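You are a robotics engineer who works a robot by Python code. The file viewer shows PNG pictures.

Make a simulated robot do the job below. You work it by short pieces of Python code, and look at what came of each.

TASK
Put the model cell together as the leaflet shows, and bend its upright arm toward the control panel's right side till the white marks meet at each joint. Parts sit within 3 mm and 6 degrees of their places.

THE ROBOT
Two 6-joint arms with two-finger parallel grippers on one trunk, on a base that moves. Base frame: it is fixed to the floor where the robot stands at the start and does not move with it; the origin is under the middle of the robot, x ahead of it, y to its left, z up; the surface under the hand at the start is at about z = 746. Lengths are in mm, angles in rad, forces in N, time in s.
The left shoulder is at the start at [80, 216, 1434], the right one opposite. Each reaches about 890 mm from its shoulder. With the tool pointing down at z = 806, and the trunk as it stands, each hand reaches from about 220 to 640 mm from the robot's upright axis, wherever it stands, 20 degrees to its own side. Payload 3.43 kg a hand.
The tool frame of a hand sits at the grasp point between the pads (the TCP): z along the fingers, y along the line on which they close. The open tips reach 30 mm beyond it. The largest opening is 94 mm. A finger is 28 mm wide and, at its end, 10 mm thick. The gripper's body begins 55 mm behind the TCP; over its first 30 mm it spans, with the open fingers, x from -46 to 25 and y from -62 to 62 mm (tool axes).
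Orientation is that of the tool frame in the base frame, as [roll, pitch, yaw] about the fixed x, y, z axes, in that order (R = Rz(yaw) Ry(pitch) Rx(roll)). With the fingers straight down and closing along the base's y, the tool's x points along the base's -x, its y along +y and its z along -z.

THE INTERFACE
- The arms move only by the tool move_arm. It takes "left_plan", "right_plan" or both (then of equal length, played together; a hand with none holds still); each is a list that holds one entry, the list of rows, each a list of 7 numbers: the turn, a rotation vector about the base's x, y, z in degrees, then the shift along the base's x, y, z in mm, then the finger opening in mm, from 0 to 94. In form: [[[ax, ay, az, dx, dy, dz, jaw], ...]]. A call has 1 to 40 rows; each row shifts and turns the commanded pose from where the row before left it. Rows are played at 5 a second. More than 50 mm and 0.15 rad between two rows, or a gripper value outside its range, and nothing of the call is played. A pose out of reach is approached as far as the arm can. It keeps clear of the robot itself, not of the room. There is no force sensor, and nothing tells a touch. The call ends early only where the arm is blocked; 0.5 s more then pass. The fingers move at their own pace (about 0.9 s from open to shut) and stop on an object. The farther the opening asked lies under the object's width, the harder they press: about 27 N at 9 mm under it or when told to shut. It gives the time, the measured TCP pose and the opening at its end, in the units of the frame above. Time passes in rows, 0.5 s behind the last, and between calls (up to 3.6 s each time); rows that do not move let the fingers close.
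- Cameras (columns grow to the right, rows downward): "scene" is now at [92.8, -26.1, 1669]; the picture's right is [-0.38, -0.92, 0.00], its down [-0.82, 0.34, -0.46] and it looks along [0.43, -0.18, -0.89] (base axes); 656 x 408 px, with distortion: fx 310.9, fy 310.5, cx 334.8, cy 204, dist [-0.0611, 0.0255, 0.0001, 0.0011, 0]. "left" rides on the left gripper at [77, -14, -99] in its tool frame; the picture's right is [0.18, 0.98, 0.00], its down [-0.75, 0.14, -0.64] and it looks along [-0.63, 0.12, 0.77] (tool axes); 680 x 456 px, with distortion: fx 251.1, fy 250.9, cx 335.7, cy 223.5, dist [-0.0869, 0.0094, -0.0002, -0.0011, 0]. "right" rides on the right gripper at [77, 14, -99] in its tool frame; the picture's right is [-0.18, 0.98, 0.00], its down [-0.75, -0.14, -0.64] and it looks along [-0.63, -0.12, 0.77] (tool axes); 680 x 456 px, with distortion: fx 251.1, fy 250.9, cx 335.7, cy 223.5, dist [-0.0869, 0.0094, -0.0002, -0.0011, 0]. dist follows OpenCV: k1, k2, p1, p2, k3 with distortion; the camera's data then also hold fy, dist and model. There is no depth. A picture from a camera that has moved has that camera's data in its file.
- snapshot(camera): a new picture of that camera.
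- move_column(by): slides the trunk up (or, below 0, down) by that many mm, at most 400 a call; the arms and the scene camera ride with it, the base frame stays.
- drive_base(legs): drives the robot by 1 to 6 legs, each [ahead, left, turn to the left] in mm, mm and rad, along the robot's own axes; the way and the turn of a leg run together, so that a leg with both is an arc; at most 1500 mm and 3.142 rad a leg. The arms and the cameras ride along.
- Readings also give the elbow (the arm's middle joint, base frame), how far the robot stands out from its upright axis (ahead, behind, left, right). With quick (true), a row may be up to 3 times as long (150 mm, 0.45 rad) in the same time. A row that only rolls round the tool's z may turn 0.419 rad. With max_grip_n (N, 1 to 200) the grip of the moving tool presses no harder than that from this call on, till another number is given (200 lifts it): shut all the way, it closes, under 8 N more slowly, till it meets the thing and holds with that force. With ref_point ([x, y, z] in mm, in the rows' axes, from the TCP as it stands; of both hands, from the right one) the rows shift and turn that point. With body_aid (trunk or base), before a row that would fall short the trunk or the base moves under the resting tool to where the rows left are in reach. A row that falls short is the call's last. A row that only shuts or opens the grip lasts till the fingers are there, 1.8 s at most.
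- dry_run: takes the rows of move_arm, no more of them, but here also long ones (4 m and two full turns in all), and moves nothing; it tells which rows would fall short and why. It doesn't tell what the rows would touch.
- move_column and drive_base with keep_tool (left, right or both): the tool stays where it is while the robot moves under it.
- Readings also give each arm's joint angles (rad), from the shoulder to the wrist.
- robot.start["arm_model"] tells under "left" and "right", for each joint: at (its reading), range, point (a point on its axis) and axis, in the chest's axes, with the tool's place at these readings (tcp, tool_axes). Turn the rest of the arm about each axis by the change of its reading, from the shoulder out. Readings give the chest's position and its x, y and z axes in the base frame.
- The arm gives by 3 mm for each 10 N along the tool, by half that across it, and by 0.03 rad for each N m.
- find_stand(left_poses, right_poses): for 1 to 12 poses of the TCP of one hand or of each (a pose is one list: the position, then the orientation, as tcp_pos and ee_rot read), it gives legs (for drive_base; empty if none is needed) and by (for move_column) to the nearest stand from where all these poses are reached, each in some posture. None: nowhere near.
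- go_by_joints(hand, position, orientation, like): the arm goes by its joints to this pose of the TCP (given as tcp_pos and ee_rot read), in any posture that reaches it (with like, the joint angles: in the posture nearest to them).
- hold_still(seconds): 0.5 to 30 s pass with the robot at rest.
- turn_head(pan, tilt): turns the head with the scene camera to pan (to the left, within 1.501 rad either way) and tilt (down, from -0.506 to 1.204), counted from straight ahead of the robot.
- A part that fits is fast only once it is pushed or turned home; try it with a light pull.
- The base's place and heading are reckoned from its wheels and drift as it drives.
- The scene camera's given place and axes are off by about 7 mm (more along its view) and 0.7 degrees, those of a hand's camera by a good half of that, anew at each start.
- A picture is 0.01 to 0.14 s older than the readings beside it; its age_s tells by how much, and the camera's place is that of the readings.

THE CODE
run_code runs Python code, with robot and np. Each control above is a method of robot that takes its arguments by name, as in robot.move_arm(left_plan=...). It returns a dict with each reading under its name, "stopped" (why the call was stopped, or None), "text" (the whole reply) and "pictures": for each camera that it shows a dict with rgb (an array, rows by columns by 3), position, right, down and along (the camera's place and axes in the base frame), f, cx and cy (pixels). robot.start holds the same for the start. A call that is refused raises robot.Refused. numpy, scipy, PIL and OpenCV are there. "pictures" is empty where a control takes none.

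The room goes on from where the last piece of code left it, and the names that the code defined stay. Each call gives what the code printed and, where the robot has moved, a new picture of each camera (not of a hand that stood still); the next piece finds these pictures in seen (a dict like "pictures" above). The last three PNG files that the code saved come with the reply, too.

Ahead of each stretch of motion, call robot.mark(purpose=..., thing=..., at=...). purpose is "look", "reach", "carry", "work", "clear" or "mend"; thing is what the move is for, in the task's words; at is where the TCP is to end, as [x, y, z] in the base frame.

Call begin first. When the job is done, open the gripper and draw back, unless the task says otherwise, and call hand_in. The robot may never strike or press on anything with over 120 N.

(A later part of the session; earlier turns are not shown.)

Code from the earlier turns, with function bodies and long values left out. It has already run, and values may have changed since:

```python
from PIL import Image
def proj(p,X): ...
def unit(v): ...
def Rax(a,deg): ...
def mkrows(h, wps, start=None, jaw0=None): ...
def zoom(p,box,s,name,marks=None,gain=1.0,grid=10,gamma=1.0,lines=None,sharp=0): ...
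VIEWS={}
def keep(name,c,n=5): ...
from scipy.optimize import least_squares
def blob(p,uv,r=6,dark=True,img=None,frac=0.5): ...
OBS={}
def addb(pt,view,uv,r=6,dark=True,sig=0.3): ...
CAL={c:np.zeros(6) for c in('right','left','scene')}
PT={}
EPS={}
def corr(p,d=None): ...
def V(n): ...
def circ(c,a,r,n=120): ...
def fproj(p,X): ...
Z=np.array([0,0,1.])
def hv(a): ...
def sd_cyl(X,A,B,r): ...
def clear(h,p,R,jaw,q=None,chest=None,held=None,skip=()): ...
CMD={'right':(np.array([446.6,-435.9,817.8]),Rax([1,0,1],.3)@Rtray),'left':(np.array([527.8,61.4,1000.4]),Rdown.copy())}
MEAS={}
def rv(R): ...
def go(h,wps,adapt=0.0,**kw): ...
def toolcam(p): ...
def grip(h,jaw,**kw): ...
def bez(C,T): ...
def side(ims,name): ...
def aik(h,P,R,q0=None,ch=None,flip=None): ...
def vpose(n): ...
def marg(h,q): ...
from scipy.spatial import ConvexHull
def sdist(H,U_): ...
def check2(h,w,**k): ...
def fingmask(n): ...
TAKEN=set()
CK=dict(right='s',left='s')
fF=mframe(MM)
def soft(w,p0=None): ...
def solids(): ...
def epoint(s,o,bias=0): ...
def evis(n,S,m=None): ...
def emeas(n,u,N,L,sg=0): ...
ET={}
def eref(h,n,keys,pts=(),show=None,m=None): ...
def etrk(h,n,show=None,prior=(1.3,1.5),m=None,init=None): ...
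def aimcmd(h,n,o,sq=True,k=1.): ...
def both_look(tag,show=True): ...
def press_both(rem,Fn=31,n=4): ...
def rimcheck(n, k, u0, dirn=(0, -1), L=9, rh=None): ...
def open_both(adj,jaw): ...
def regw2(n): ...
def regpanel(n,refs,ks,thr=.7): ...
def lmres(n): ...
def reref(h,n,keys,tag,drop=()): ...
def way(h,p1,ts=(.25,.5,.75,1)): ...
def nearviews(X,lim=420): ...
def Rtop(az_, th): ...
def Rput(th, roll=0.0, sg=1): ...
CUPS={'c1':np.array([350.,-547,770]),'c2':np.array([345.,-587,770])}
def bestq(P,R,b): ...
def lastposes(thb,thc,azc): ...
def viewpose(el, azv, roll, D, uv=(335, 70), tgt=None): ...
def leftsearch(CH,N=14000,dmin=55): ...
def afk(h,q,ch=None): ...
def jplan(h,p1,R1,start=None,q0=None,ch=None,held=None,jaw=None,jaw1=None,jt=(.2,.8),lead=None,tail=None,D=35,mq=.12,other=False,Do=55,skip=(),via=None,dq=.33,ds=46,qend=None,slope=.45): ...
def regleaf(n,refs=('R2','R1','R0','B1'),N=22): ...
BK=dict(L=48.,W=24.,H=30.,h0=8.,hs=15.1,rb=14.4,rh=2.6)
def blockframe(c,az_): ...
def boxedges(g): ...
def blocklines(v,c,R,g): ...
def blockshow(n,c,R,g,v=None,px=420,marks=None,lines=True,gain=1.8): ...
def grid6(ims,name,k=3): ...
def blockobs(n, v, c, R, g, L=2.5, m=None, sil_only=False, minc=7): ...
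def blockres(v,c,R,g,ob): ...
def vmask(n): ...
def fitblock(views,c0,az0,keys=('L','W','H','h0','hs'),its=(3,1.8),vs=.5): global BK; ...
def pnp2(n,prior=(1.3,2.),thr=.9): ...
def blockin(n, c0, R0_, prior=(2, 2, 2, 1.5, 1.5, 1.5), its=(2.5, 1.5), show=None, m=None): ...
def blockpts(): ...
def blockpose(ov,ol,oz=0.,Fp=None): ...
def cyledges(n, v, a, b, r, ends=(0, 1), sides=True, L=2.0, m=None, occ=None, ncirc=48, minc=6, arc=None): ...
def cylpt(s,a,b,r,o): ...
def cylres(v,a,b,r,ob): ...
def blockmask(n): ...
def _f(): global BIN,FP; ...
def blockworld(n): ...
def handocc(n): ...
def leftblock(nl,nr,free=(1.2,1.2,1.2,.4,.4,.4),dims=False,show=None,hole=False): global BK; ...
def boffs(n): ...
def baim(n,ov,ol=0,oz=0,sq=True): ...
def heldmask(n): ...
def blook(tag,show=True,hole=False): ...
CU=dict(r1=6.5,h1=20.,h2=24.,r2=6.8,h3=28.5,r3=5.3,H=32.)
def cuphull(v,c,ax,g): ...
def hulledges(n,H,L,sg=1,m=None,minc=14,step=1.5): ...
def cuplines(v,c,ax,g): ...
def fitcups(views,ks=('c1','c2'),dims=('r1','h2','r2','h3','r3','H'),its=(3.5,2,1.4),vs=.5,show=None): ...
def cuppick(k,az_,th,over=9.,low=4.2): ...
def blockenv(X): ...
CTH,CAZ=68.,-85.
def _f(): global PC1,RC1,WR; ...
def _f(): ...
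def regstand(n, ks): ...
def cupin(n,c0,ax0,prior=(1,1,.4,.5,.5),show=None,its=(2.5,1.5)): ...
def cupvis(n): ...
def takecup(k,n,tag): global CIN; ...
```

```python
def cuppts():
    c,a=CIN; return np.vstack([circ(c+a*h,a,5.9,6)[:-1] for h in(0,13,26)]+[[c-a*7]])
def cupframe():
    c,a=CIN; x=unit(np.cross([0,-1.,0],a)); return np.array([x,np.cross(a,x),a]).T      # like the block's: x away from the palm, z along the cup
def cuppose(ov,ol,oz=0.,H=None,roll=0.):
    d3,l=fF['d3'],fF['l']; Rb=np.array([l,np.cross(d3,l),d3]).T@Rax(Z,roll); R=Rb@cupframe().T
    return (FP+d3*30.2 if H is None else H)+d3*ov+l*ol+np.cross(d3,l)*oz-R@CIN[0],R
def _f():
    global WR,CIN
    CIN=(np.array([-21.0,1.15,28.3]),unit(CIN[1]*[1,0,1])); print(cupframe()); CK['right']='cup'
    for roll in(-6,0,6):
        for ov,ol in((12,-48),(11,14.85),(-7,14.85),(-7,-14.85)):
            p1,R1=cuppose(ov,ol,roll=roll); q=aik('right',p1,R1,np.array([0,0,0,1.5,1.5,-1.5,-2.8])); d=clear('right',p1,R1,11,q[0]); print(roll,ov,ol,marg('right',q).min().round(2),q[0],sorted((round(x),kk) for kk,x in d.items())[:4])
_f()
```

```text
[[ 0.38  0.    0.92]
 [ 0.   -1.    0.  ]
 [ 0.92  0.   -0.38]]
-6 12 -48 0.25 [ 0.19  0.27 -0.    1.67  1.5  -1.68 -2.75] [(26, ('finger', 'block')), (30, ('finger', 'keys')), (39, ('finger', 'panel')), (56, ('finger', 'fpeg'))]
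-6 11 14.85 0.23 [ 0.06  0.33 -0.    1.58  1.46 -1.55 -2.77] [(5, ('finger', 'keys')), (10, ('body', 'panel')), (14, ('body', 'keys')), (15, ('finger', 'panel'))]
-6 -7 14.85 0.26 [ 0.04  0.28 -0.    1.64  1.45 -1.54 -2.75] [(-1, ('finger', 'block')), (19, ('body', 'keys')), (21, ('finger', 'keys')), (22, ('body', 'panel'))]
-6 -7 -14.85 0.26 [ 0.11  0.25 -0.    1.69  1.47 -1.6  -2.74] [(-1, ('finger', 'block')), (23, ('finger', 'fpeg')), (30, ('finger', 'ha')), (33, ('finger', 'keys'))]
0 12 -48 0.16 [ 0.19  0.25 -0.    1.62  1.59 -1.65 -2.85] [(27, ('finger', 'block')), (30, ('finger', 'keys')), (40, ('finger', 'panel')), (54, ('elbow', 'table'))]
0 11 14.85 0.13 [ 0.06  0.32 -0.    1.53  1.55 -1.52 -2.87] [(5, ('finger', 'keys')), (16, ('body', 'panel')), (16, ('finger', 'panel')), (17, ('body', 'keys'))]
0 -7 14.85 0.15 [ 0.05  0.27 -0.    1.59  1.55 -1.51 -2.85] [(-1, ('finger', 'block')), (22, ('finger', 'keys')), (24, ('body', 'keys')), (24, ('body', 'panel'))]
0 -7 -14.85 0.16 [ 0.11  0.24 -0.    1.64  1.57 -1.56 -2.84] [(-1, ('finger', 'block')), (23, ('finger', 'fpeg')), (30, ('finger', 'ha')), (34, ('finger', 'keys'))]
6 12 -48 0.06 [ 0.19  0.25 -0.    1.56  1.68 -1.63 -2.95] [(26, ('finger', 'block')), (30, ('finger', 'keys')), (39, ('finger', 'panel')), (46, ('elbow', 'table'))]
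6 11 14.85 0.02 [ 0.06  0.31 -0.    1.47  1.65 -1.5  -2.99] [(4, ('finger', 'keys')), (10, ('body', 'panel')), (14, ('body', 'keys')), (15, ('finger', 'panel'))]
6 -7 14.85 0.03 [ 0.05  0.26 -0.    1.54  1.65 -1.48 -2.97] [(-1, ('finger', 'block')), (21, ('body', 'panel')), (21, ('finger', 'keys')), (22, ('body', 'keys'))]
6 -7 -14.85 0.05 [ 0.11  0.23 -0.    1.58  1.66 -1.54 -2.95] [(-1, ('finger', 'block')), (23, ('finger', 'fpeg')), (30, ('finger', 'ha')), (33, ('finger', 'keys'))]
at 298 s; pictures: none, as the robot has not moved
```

```python
def carrycup(tag):
    global WR
    pc,R0_=CMD['right']; up=pc+Z*13; p1,R1=cuppose(11,-50); off=np.array([.9,4.2,-2.8])
    w=soft(jplan('right',p1+off,R1,start=(up,R0_),held=cuppts(),jaw=11,lead=Z-hv(CAZ)*.5,tail=fF['l'],D=32,other=True,qend=np.array([0,0,0,1.5,1.5,-1.5,-2.8])))
    WR=[(pc+Z*4,R0_,0,50),(pc+Z*8.5,R0_,0,50),(up,R0_,0,50)]+[(x[0],x[1],0,50) for x in w]; check2('right',[(x[0],x[1],11,50) for x in WR],held=cuppts(),jaw0=11)
    t=robot.dry_run(right_plan=[mkrows('right',WR,start=CMD['right'])])['text']; print(t[:300]); return 'every row' in t
carrycup('U3')
```

```text
jplan 20 rows, length 348, z 793..920, margin 0.15, min|q6| 1.12 near [(3, 'stand', 0.0), (15, 'table', 0.0), (19, 'block', 1.0), (19, 'trayR', 0.0), (29, 'cups', 0.0), (33, 'keys', 1.0)] q end [ 0.19  0.24 -0.    1.62  1.59 -1.64 -2.85]
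24 rows; max dq/row 0.16; limit margin 0.15; q end [ 0.19  0.24 -0.    1.62  1.59 -1.64 -2.85] 
  near: [((-5.8, 0), ('held', 'stand')), ((4.0, 0), ('held', 'table')), ((5.1, 0), ('finger', 'stand')), ((6.6, 0), ('body', 'trayR')), ((16.6, 0), ('finger', 'trayR')), ((16.9, 0), ('finger', 'table')), ((18.4, 0), ('body', 'table')), ((19.1, 23), ('held', 'block')), ((23.4, 23), ('finger', 'block'))]
  margin 0.15 joint 6 row 23
every row is in reach
at 298 s; pictures: scene
```

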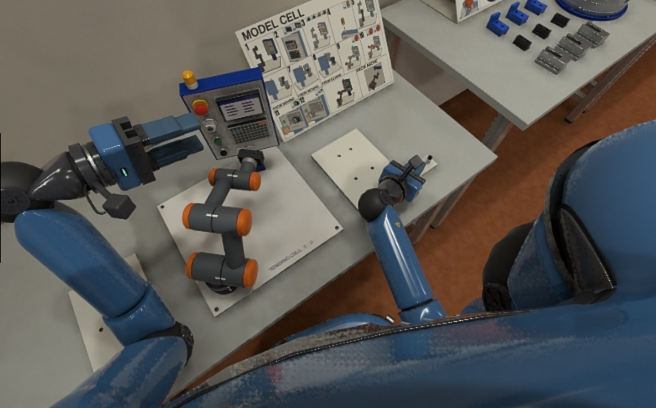

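```python
def docarry(tag,hole):
    robot.mark(purpose='carry',thing='cup for the '+hole+' hole of the tool block',at=[float(x) for x in cuppose(0,14.85 if hole=='left' else -14.85)[0]])
    go('right',WR[:3]); n='R'+tag+'l'; keep(n,'right',4); regleaf(n); pnp2(n); v=V(n); sh=[]
    # the stand's far corners must not have moved
    ok=True
    for k0,k1 in(('cFR','cNR'),):
        X=PT[k0]*.75+PT[k1]*.25; u=proj(v,X)[0]; e=emeas(n,u,np.array([0,1.]),6); print('far edge of the stand, px off',e); ok=e is not None and abs(e[0])<3
    c,a=cupin(n,*CIN,prior=(1,1,.3,.3,.3),show=sh); side(sh,'c.png')
    if ok and np.abs(c-CIN[0]).max()<2:
        go('right',WR[3:]); keep('R'+tag,'right',10); keep('L'+tag,'left',10); keep('S'+tag,'scene',5)
        side([zoom(VIEWS['R'+tag],(300,110,390,240),6.5,None,gain=2.6,gamma=.8),zoom(VIEWS['L'+tag],(400,70,490,200),6.5,None,gain=1.3,gamma=.8,sharp=.6)],'a.png')
docarry('U3','left')
```

```text
right at [ 347.17 -522.13  795.87] err [-1.04 -2.2   2.7 ] rot err [ 0.29  0.13 -0.34] gap 11.1 q [0.031, -0.239, 0.0, 2.012, -1.045, -1.166, -1.99] t 299.2 chest z 1206.3
no lf718_358 0.7122947
no lf646_394 0.7455787
pnp rms px 0.18 eps [ 0.75 -0.69  0.48 -0.69  0.71  1.43]
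RU3l 12 landmarks
far edge of the stand, px off (np.float64(0.5006045729817856), np.float32(1.0), np.float32(27.635204))
RU3l 42 3 edges; shift [-0.22 -0.11 -0.03 -0.04  0.07] shoulder at [-20.95   1.02  28.51] [ 0.92  0.   -0.38]
right at [ 551.47 -293.97  925.14] err [-0.86 -3.98  4.68] rot err [-0.23  0.33  0.2 ] gap 11.1 q [0.195, 0.248, 0.0, 1.637, 1.588, -1.653, -2.831] t 303.8 chest z 1206.3
at 304 s; pictures: scene, right, c.png, a.png
```

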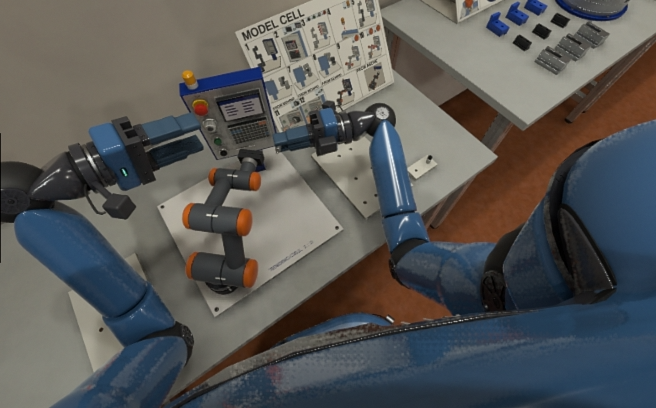

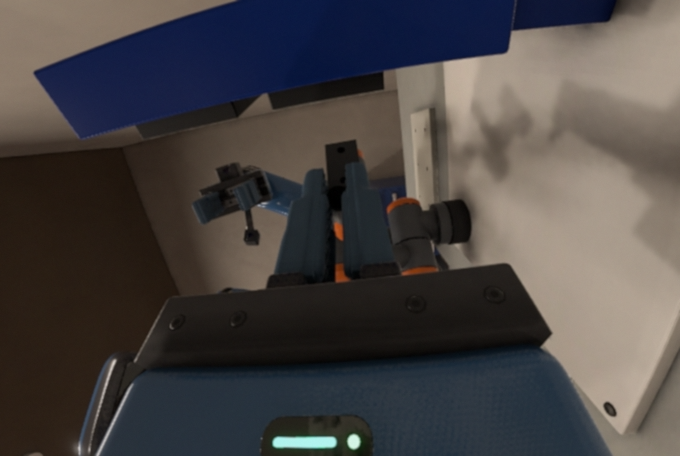

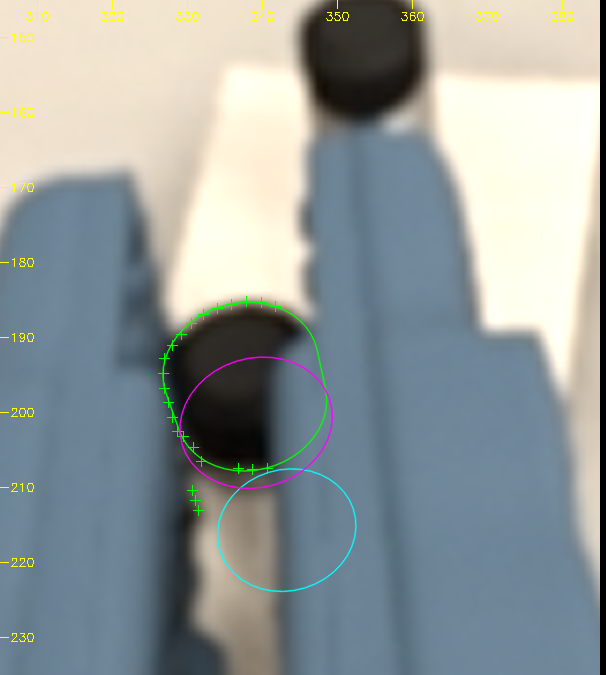

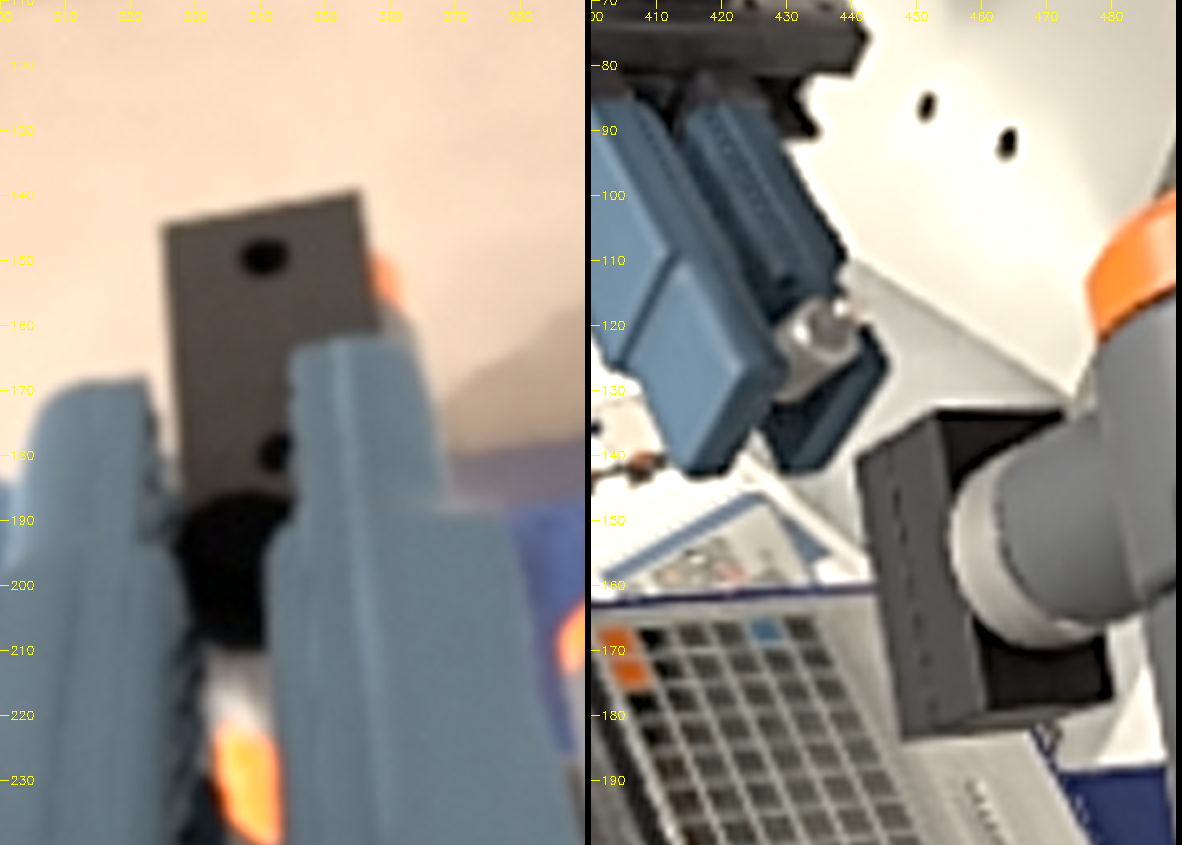

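```python
def cupmask(n):
    m=fingmask(n); return lambda u:m(u) and not(u[1]>183 and 322<u[0]<352)
_heldmask1=heldmask
def heldmask(n):
    return cupmask(n) if VIEWS[n]['cam']=='right' and CK.get('right')=='cup' else _heldmask1(n)
def _f():
    ET['left']=(ET['left'][0],ET['left'][1],ET['left'][2],[])
    for n in('LU1','LU3'): etrk('left',n)
    sh=[]; etrk('right','RU3',show=sh); Image.fromarray(sh[0]).save('b.png'); addb('pNR','RU3',proj(V('RU3'),PT['pNR'])[0],r=9); lmres('RU3')
    p,R=vpose('RU3'); c,a=p+R@CIN[0],R@CIN[1]; v=V('LU3'); d3,l=fF['d3'],fF['l']; Rb=np.array([l,np.cross(d3,l),d3]).T
    L=cuplines(v,c,a,CU)+[fproj(v,circ(c-a*6.5,a,2.8,20))]
    side([zoom(VIEWS['LU3'],(415,100,455,145),14,None,gain=1.3,gamma=.8,sharp=.8),zoom(VIEWS['LU3'],(415,100,455,145),14,None,gain=1.3,gamma=.8,lines=L)],'a.png')
    side([blockshow(n,FP,Rb,BK,px=420,gain=2.4 if n[0]=='R' else 1.3) for n in('RU3','RK10','LU3')],'c.png')
_f()
```

```text
LU1 280 edges, median |r| 0.09 px; 0 points [] eps [ 0.47 -0.32  0.19 -0.75 -4.42 -0.12]
LU3 280 edges, median |r| 0.10 px; 0 points [] eps [ 0.37 -0.16  0.08 -0.88 -4.01  0.38]
RU3 77 edges, median |r| 0.06 px; 0 points [] eps [ 1.29  1.17  0.44 -0.05  0.43  0.3 ]
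RU3 {'pNR': [-0.9, -0.2]}
at 304 s; pictures: b.png, a.png, c.png
```

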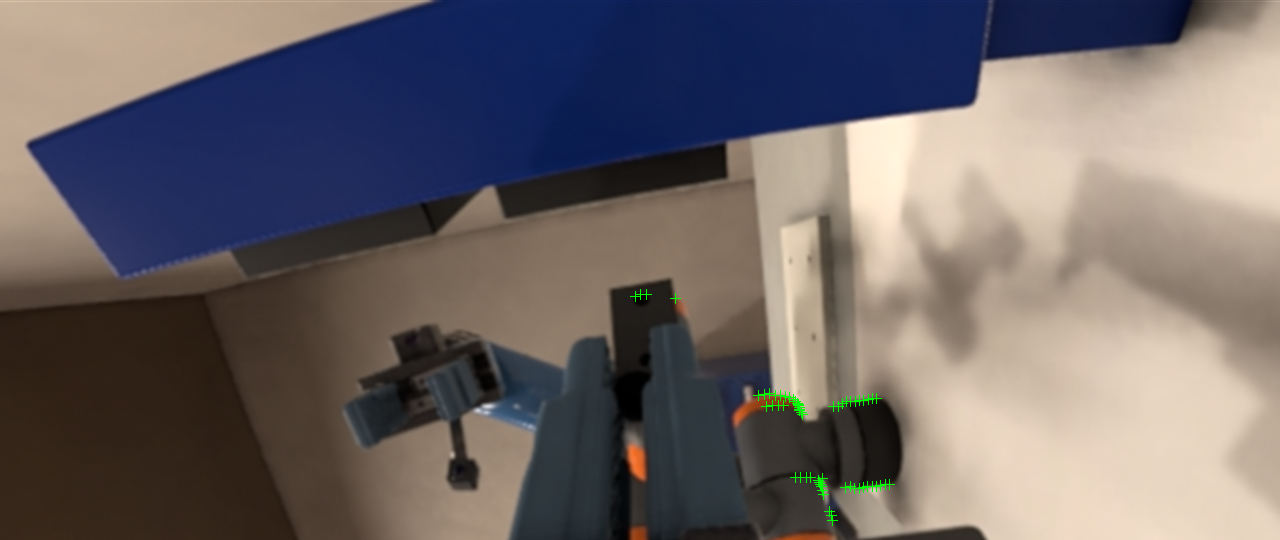

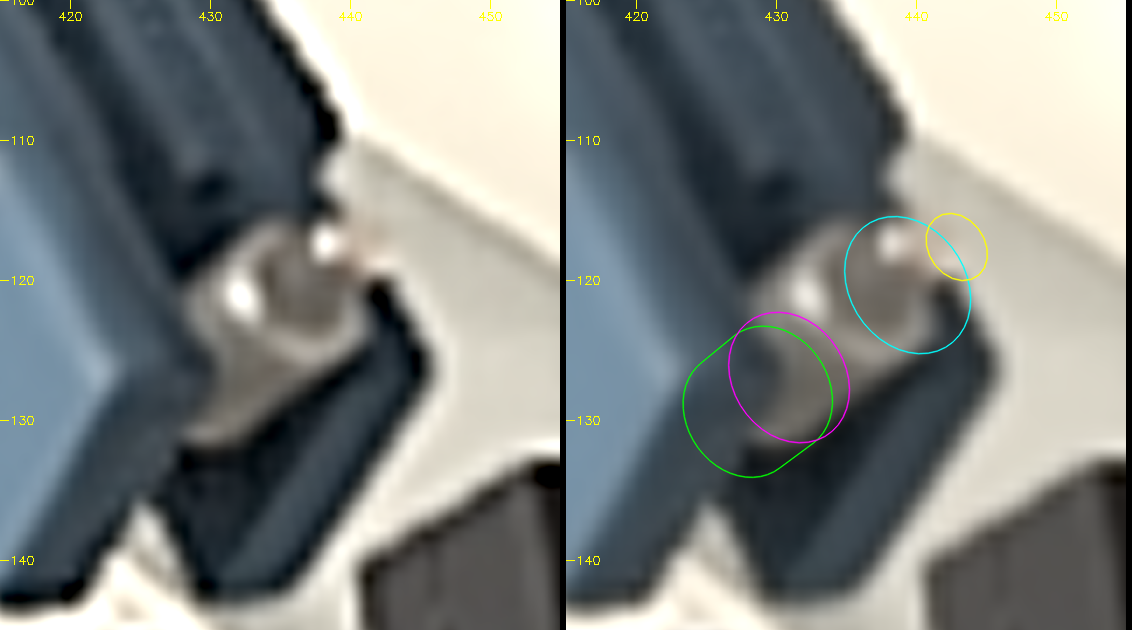

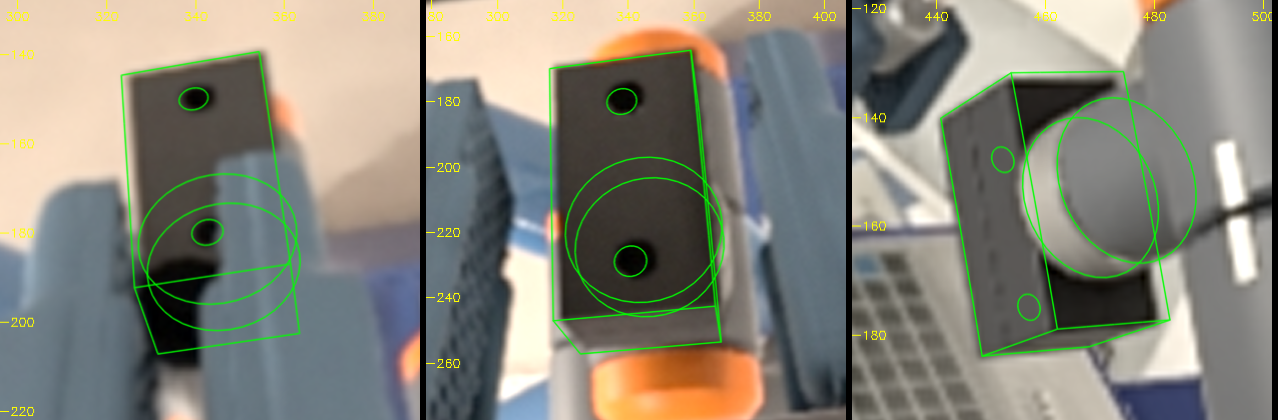

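```python
def finglines(nl,nr,dp=np.zeros(3)):
    p,R=vpose(nr); g=VIEWS[nr]['st']['right_finger_gap']/2+1.2; v=V(nl); L=[]
    for s in(1,-1):
        for y in(g,g+9): L.append(fproj(v,np.array([[-14,s*y+1.2,9],[-14,s*y+1.2,30],[14,s*y+1.2,30],[14,s*y+1.2,9]],float)@R.T+p+dp))
    return L
def _f():
    side([zoom(VIEWS['LU3'],(395,95,455,150),11,None,gain=1.6,gamma=.8,lines=finglines('LU3','RU3')),zoom(VIEWS['LK6'],(400,75,465,130),11,None,gain=1.6,gamma=.8,lines=finglines('LK6','RK6'))],'a.png')
    print(vpose('RU3')[0],MEAS['right'],CMD['right'][0])
    for n in('LK6','LK10','LU1','LU3'):
        d={k:(blob(VIEWS[n],proj(V(n),PT[k])[0],3.2 if k[0]=='t' else 6)-proj(V(n),PT[k])[0]).round(1).tolist() for k in('ts1','th1','th2','pFL')}; print(n,d)
_f()
```

```text
[ 550.8  -294.65  924.37] {'cam': array([ 552.23, -295.01,  925.47]), 'fk': array([ 550.43, -291.86,  925.42]), 'rd': array([ 551. , -294. ,  924.2])} [ 552.33 -289.99  920.46]
LK6 {'ts1': [-0.4, -0.4], 'th1': [-0.6, 0.2], 'th2': [-0.4, 0.3], 'pFL': [-0.0, 0.1]}
LK10 {'ts1': [-1.3, 0.4], 'th1': [-1.4, 0.9], 'th2': [-1.3, 0.9], 'pFL': [-0.9, 0.4]}
LU1 {'ts1': [-1.5, 0.4], 'th1': [-1.7, 1.0], 'th2': [-1.6, 1.1], 'pFL': [-0.9, 0.3]}
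LU3 {'ts1': [-1.4, 0.4], 'th1': [-1.6, 1.0], 'th2': [-1.5, 1.2], 'pFL': [-0.9, 0.6]}
at 304 s; pictures: a.png
```

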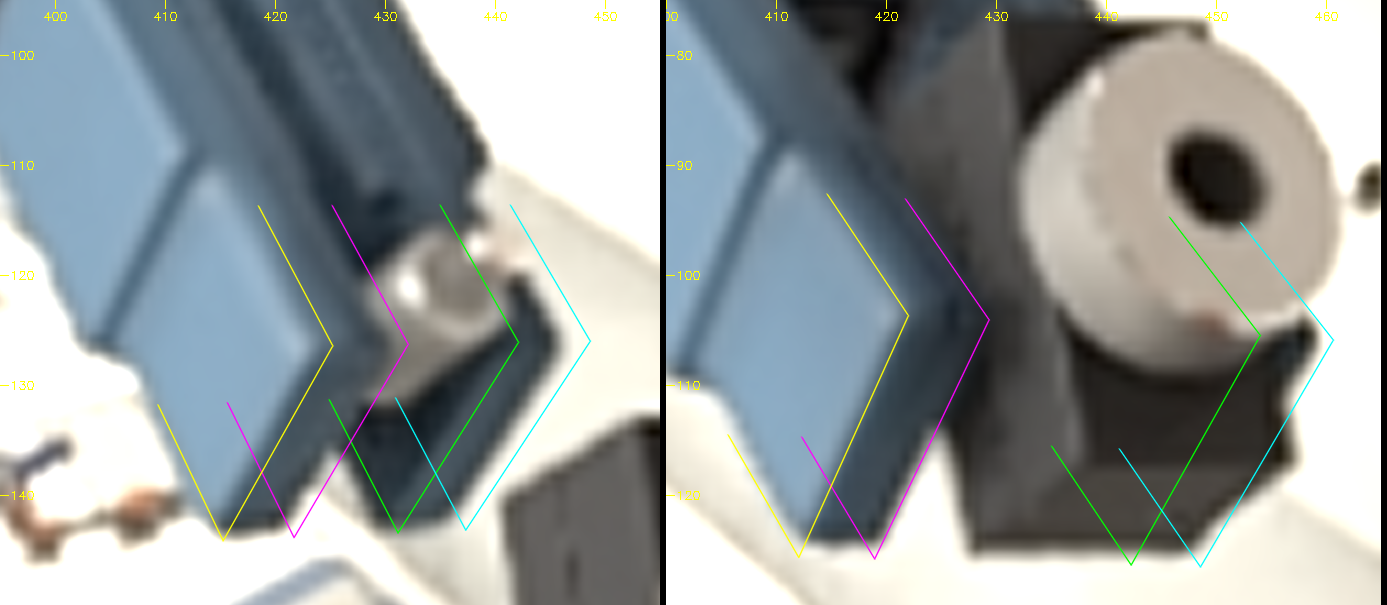

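```python
import inspect
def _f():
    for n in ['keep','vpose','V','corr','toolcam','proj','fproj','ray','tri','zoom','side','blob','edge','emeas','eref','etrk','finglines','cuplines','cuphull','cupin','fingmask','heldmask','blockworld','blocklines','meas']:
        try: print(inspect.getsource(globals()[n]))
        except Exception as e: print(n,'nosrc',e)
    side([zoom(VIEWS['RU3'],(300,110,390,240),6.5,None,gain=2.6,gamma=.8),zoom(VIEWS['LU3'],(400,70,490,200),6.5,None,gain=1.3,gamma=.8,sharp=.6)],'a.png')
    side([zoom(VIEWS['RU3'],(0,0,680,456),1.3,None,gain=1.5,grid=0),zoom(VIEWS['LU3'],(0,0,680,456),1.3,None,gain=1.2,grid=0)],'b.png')
_f()
```

```text
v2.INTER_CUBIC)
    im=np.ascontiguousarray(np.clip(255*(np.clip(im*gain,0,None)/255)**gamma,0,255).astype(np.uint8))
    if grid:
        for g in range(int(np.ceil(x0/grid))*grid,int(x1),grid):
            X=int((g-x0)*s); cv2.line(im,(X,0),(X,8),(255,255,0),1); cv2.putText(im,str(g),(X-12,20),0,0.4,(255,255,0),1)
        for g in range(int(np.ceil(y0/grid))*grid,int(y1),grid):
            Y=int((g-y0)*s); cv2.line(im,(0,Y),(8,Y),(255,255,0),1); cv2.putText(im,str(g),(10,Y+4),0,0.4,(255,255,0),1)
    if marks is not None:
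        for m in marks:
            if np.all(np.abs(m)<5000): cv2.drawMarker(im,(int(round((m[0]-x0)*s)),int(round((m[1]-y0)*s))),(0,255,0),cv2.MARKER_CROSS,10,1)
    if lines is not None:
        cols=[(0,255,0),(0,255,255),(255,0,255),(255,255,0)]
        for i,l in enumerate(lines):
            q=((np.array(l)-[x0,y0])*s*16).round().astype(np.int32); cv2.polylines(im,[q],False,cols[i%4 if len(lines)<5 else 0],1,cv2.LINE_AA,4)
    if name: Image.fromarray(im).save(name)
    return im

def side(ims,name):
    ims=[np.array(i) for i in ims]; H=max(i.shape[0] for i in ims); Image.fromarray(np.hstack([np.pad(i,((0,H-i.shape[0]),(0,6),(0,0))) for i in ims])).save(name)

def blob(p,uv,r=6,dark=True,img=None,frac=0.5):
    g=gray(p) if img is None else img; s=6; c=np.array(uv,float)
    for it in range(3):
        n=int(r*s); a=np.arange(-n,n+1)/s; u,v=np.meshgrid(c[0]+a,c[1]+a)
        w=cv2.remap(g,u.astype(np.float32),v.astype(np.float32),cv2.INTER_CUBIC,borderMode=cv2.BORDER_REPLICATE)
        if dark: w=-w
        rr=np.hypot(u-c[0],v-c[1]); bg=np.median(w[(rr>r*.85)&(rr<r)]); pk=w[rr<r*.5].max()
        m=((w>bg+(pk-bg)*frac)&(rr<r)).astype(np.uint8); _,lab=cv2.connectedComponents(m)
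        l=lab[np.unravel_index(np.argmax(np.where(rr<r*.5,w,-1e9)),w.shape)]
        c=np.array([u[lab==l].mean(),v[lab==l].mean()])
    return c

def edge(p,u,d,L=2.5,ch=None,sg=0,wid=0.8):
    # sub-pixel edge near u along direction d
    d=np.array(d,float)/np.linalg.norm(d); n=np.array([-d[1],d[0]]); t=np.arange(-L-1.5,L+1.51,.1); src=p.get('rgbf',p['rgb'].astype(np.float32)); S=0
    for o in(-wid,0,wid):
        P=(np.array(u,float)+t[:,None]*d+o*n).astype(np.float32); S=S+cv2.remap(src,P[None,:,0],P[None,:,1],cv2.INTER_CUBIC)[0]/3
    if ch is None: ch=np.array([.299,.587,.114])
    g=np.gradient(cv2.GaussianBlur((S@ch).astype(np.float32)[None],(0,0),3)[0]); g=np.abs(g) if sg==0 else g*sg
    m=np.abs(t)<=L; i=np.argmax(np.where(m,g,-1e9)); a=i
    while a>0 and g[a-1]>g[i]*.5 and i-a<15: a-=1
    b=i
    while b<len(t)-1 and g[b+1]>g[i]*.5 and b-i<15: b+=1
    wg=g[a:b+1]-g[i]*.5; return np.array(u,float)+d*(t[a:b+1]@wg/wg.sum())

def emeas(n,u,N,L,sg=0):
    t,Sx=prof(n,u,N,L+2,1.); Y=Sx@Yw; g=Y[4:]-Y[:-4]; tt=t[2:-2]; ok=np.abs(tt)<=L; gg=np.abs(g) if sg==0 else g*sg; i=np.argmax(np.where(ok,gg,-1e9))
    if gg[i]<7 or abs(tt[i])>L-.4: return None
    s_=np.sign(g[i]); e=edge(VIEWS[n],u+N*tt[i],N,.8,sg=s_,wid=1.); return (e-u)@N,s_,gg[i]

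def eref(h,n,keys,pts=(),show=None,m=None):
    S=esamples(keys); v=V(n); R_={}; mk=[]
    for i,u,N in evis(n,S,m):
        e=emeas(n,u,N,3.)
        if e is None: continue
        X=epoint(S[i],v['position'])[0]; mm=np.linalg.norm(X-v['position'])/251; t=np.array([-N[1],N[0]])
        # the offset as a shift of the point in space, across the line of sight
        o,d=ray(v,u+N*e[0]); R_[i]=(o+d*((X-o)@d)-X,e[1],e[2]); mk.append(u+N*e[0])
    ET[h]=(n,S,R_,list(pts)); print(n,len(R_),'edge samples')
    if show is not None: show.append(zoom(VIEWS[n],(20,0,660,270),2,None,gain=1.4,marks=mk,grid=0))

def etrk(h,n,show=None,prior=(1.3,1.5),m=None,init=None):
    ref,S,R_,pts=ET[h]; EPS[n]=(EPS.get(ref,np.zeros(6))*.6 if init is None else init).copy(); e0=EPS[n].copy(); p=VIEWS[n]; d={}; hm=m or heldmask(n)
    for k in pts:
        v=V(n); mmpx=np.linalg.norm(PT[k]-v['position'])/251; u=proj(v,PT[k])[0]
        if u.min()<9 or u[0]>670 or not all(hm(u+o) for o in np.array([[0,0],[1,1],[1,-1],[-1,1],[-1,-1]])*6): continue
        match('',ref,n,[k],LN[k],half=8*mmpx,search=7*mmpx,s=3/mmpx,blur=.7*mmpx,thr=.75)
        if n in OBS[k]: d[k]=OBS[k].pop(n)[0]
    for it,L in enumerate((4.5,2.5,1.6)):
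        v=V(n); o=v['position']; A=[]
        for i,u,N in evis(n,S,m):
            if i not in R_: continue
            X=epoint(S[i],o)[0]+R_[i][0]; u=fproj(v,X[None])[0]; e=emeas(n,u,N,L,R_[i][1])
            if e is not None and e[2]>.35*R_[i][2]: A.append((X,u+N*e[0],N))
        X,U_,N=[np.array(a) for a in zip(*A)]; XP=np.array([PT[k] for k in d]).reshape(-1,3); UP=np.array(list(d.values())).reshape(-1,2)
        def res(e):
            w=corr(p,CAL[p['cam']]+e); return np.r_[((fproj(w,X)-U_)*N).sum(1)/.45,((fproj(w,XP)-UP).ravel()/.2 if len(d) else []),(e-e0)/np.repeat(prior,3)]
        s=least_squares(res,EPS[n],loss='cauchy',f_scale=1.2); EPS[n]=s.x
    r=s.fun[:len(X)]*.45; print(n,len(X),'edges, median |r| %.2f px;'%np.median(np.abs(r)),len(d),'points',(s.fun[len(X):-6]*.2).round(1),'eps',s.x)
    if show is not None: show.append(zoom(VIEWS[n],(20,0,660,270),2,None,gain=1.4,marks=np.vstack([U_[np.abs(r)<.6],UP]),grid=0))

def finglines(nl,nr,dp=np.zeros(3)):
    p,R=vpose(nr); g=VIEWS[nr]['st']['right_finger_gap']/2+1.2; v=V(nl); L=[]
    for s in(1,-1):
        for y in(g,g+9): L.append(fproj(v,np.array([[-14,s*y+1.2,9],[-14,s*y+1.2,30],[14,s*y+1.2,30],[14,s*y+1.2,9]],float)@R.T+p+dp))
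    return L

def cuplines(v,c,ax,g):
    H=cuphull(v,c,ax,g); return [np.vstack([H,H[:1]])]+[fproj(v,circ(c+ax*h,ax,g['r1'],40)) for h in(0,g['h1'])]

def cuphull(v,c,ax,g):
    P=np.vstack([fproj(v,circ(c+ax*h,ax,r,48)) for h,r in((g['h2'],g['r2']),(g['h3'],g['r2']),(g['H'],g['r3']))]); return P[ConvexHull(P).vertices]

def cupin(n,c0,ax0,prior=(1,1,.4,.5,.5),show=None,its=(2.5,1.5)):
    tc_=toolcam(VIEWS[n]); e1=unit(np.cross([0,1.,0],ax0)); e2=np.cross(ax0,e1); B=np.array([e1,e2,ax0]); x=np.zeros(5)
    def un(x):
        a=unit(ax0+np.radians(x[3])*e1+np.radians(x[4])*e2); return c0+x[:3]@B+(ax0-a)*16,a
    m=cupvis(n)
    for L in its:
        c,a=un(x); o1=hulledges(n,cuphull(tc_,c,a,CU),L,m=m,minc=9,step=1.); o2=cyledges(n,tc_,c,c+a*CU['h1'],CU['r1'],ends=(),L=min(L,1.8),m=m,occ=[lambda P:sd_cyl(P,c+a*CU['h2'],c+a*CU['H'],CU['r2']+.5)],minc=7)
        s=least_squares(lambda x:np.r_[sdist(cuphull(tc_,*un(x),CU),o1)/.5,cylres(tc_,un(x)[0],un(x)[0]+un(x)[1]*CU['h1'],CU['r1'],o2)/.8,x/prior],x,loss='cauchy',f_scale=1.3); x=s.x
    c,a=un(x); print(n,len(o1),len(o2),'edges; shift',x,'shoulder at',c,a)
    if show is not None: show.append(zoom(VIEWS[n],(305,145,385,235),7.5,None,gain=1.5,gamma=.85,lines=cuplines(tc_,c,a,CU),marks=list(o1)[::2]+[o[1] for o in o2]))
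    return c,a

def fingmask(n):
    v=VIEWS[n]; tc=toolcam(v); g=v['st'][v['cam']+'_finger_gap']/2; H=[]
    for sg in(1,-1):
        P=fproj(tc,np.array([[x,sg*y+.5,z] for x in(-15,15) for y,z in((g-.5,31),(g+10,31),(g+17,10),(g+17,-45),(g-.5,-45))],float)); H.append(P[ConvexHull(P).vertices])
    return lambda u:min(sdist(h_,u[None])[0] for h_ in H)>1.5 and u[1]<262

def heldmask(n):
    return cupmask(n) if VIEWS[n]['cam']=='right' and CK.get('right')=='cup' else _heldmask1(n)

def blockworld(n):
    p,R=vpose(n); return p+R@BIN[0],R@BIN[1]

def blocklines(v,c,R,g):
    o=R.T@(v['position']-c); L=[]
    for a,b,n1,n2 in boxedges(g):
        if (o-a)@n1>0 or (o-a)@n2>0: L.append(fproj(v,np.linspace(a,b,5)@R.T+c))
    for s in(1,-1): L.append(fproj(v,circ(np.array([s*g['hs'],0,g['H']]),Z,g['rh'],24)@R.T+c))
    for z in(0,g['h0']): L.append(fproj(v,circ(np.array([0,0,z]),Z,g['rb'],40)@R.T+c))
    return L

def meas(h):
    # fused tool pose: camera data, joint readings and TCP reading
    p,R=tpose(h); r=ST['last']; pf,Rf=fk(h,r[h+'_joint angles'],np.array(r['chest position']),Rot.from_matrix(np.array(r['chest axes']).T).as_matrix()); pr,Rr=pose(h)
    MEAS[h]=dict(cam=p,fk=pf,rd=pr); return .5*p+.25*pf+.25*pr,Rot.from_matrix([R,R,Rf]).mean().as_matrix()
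at 304 s; pictures: a.png, b.png
```

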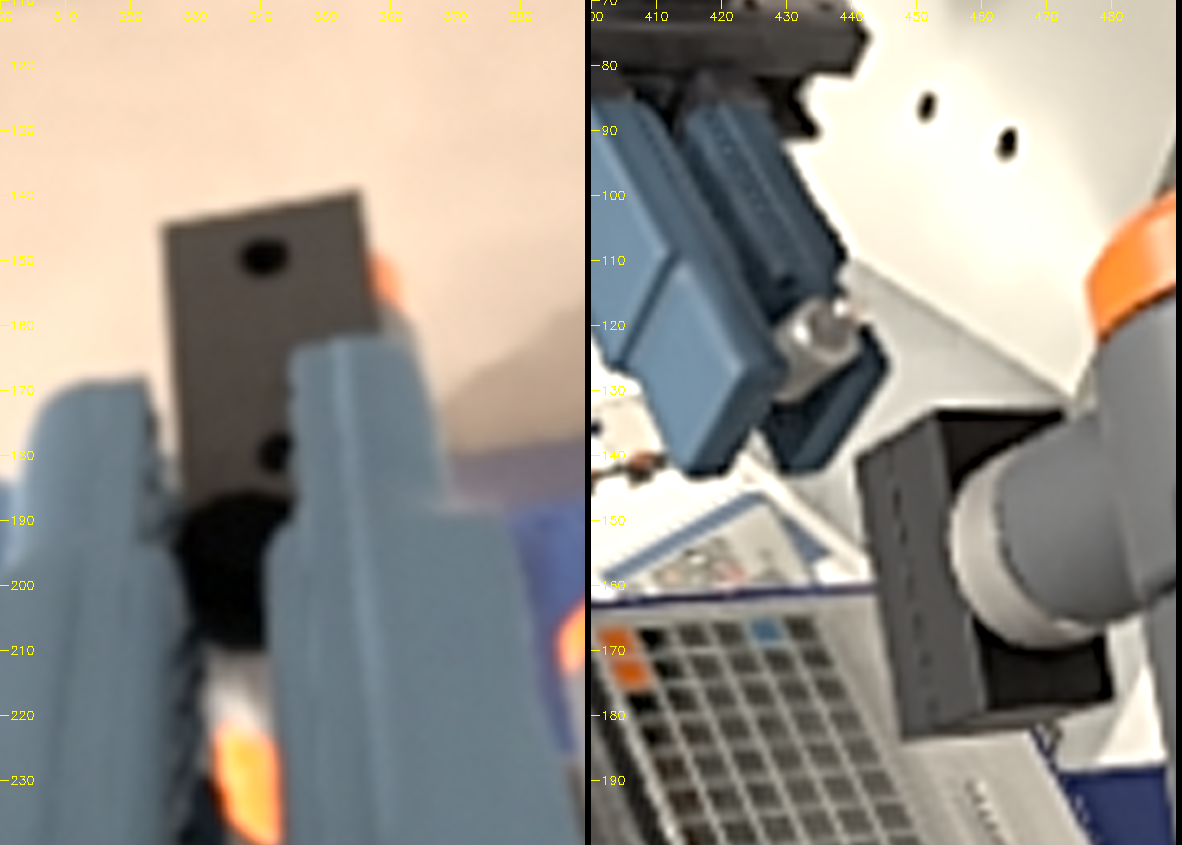

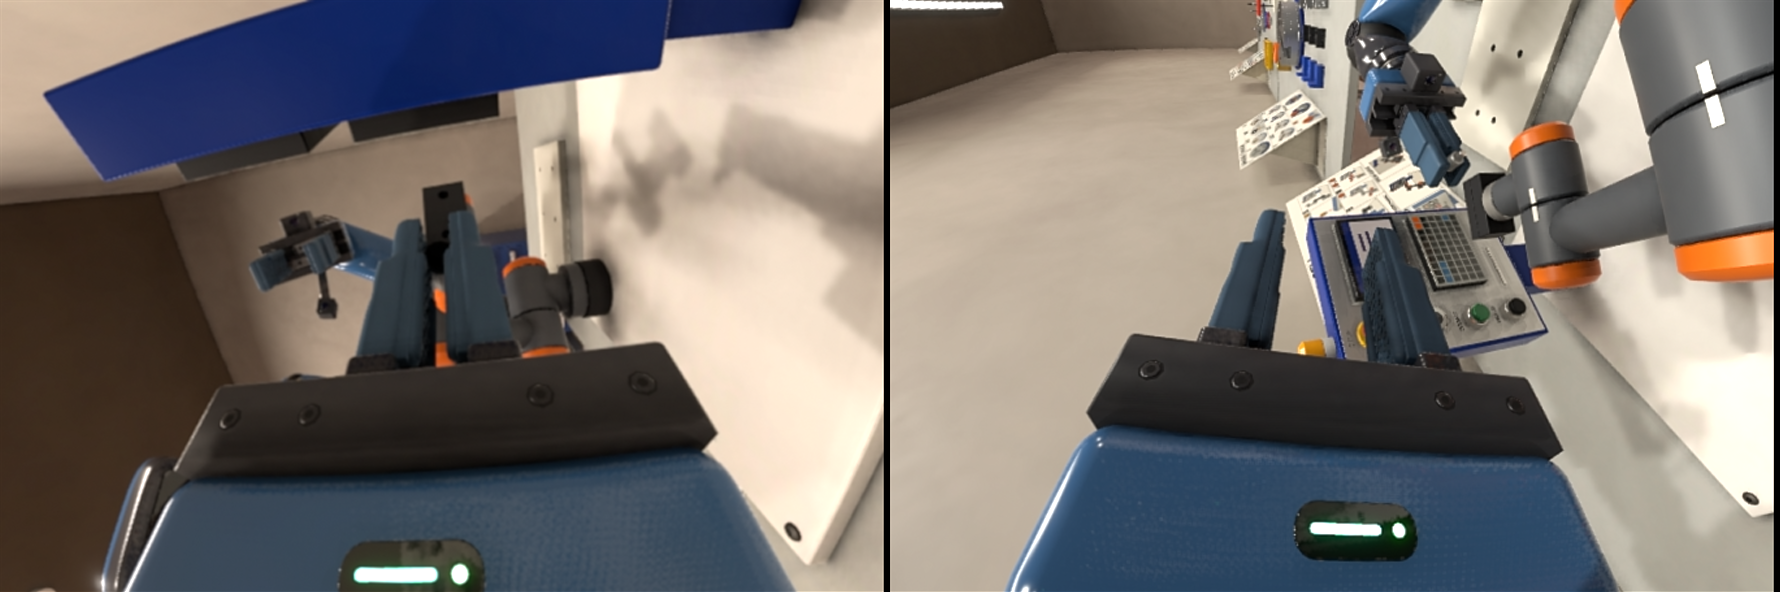

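```python
def BLK():
    d3,l=unit(fF['d3']),fF['l']; return FP.copy(),np.array([l,np.cross(d3,l),d3]).T
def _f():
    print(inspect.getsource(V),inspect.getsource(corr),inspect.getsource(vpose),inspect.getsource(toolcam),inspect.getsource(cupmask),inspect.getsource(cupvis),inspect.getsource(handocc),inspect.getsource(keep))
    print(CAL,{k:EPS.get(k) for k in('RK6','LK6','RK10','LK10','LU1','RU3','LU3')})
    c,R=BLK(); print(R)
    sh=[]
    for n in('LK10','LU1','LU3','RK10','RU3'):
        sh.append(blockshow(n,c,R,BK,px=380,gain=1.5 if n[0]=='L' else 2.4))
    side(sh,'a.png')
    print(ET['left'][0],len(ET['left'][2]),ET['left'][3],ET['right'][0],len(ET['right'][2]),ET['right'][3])
_f()
```

```text
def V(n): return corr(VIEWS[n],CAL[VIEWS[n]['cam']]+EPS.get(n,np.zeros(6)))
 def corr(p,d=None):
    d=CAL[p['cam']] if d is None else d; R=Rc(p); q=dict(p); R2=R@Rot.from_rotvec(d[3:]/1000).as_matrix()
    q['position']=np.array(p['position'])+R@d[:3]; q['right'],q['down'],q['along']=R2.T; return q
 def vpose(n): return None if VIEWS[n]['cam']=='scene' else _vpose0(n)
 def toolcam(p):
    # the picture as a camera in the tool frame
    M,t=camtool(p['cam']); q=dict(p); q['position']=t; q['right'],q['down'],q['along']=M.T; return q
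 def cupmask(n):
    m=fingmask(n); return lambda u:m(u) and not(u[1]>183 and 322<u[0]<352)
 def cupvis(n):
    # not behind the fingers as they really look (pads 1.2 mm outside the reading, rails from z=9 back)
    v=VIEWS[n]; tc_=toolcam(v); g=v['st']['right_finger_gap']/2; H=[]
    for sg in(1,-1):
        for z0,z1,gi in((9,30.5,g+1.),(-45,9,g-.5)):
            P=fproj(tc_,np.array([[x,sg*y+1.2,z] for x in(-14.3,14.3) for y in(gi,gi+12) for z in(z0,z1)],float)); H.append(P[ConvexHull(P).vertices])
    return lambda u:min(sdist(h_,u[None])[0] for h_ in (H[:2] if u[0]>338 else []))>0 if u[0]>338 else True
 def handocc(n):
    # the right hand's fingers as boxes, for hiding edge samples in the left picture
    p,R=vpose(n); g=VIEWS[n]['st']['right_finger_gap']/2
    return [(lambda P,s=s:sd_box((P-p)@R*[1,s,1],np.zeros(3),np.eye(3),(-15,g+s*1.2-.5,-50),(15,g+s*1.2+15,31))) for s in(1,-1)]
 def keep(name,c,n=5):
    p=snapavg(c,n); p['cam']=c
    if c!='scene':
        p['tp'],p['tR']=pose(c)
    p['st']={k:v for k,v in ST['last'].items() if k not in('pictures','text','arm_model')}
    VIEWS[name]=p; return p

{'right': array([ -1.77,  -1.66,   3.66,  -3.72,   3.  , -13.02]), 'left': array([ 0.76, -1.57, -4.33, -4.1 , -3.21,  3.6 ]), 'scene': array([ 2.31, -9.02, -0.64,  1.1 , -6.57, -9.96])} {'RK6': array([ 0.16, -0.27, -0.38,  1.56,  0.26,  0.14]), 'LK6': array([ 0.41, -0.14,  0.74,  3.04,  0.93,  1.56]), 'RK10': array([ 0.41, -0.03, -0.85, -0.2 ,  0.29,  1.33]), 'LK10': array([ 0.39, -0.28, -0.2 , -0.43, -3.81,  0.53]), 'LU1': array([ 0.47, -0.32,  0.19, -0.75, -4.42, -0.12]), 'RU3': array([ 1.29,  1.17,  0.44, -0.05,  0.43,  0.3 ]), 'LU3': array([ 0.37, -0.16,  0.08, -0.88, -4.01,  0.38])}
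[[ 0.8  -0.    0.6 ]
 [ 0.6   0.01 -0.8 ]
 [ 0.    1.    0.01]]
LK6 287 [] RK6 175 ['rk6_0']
at 304 s; pictures: a.png
```

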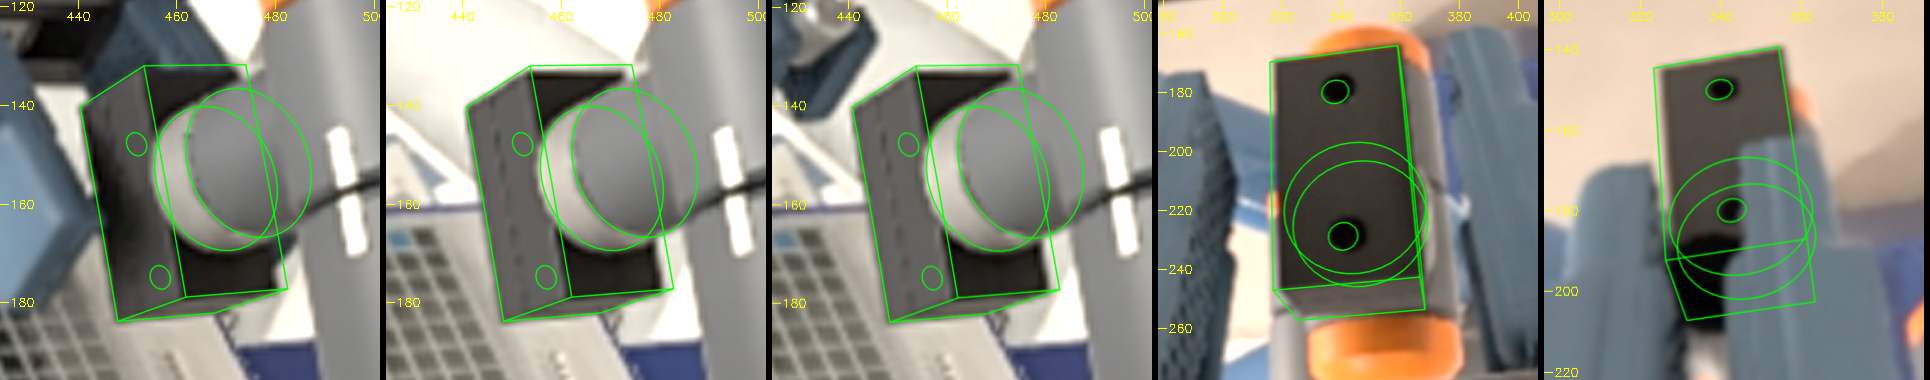

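```python
def regblock(n,prior=(1.3,2.),holes=(1,),show=None,wb=1.):
    # right camera against the block (taken as the fixed thing)
    c,R=BLK(); m=heldmask(n) if CK.get('right')=='cup' else fingmask(n); p=VIEWS[n]; e0=EPS.get(n,np.zeros(6)).copy(); e=e0.copy()
    for L in(2.5,1.5):
        v=corr(p,CAL['right']+e); oe,_=blockobs(n,v,c,R,BK,L=L,m=m); H=[(s,blob(p,proj(v,c+R@np.array([s*BK['hs'],0,BK['H']]))[0],7)) for s in holes]
        s=least_squares(lambda e:np.r_[blockres(corr(p,CAL['right']+e),c,R,BK,(oe,H))*wb,(e-e0)/np.repeat(prior,3)],e,loss='cauchy',f_scale=1.2); e=s.x
    EPS[n]=e; print(n,len(oe),'edges, holes',[h[1].round(2) for h in H],'eps',e,'res holes',s.fun[len(oe):-6].round(1),'median',np.median(np.abs(s.fun[:len(oe)])).round(2))
    if show is not None: show.append(blockshow(n,c,R,BK,px=600,marks=[o[2] for o in oe],gain=2.4))
def cuprel(n,ol=14.85):
    p,Rt=vpose(n); c,R=BLK(); s=p+Rt@CIN[0]; a=Rt@CIN[1]; H=c+R@np.array([ol,0,BK['H']]); r=R.T@(s-H); aa=R.T@a
    return np.array([r[2],r[0],r[1]]),np.degrees(aa[:2])
def cupleft(nl,nr,dp=np.zeros(3),px=800,r=22,gain=1.3,fing=True):
    p,Rt=vpose(nr); s=p+Rt@CIN[0]+dp; a=Rt@CIN[1]; v=V(nl); u=proj(v,s)[0]
    L=[fproj(v,circ(s+a*h,a,rr,40)) for h,rr in((0,5.83),(-6.5,2.8),(0,2.8),(17,5.83))]+(finglines(nl,nr,dp) if fing else [])+[[(0,0),(0,0)]]
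    box=(u[0]-r*1.2,u[1]-r*.8,u[0]+r*.8,u[1]+r*1.2)
    return [zoom(VIEWS[nl],box,px/2/r,None,gain=gain,gamma=.8,lines=l,sharp=.5) for l in(None,L)]
def _f():
    sh=[]; print('before',cuprel('RU3')); regblock('RU3',show=sh); print('after (v,l,z), tilt (l,z)',cuprel('RU3'))
    side(sh,'b.png'); side(cupleft('LU3','RU3'),'a.png')
    v=V('LU3'); X=FP+fF['d3']*41-fF['l']*50; print('px per mm',[(proj(v,X+d)[0]-proj(v,X)[0]).round(2) for d in(fF['d3'],fF['l'],Z)])
    X=FP+fF['d3']*35+fF['l']*15; print('px per mm',[(proj(v,X+d)[0]-proj(v,X)[0]).round(2) for d in(fF['d3'],fF['l'],Z)])
_f()
```

```text
before (array([ 10.77, -65.74,   0.98]), array([ 0.19, -0.  ]))
RU3 26 edges, holes [array([340.59, 149.6 ])] eps [0.29 1.34 0.19 0.02 0.1  0.35] res holes [1.3 0.5] median 0.15
after (v,l,z), tilt (l,z) (array([ 11.1 , -65.91,   2.01]), array([ 0.18, -0.02]))
px per mm [array([-0.53,  0.4 ]), array([0.16, 0.84]), array([-0.76,  0.  ])]
px per mm [array([-0.6 ,  0.23]), array([0.15, 0.91]), array([-0.77,  0.06])]
at 304 s; pictures: b.png, a.png
```

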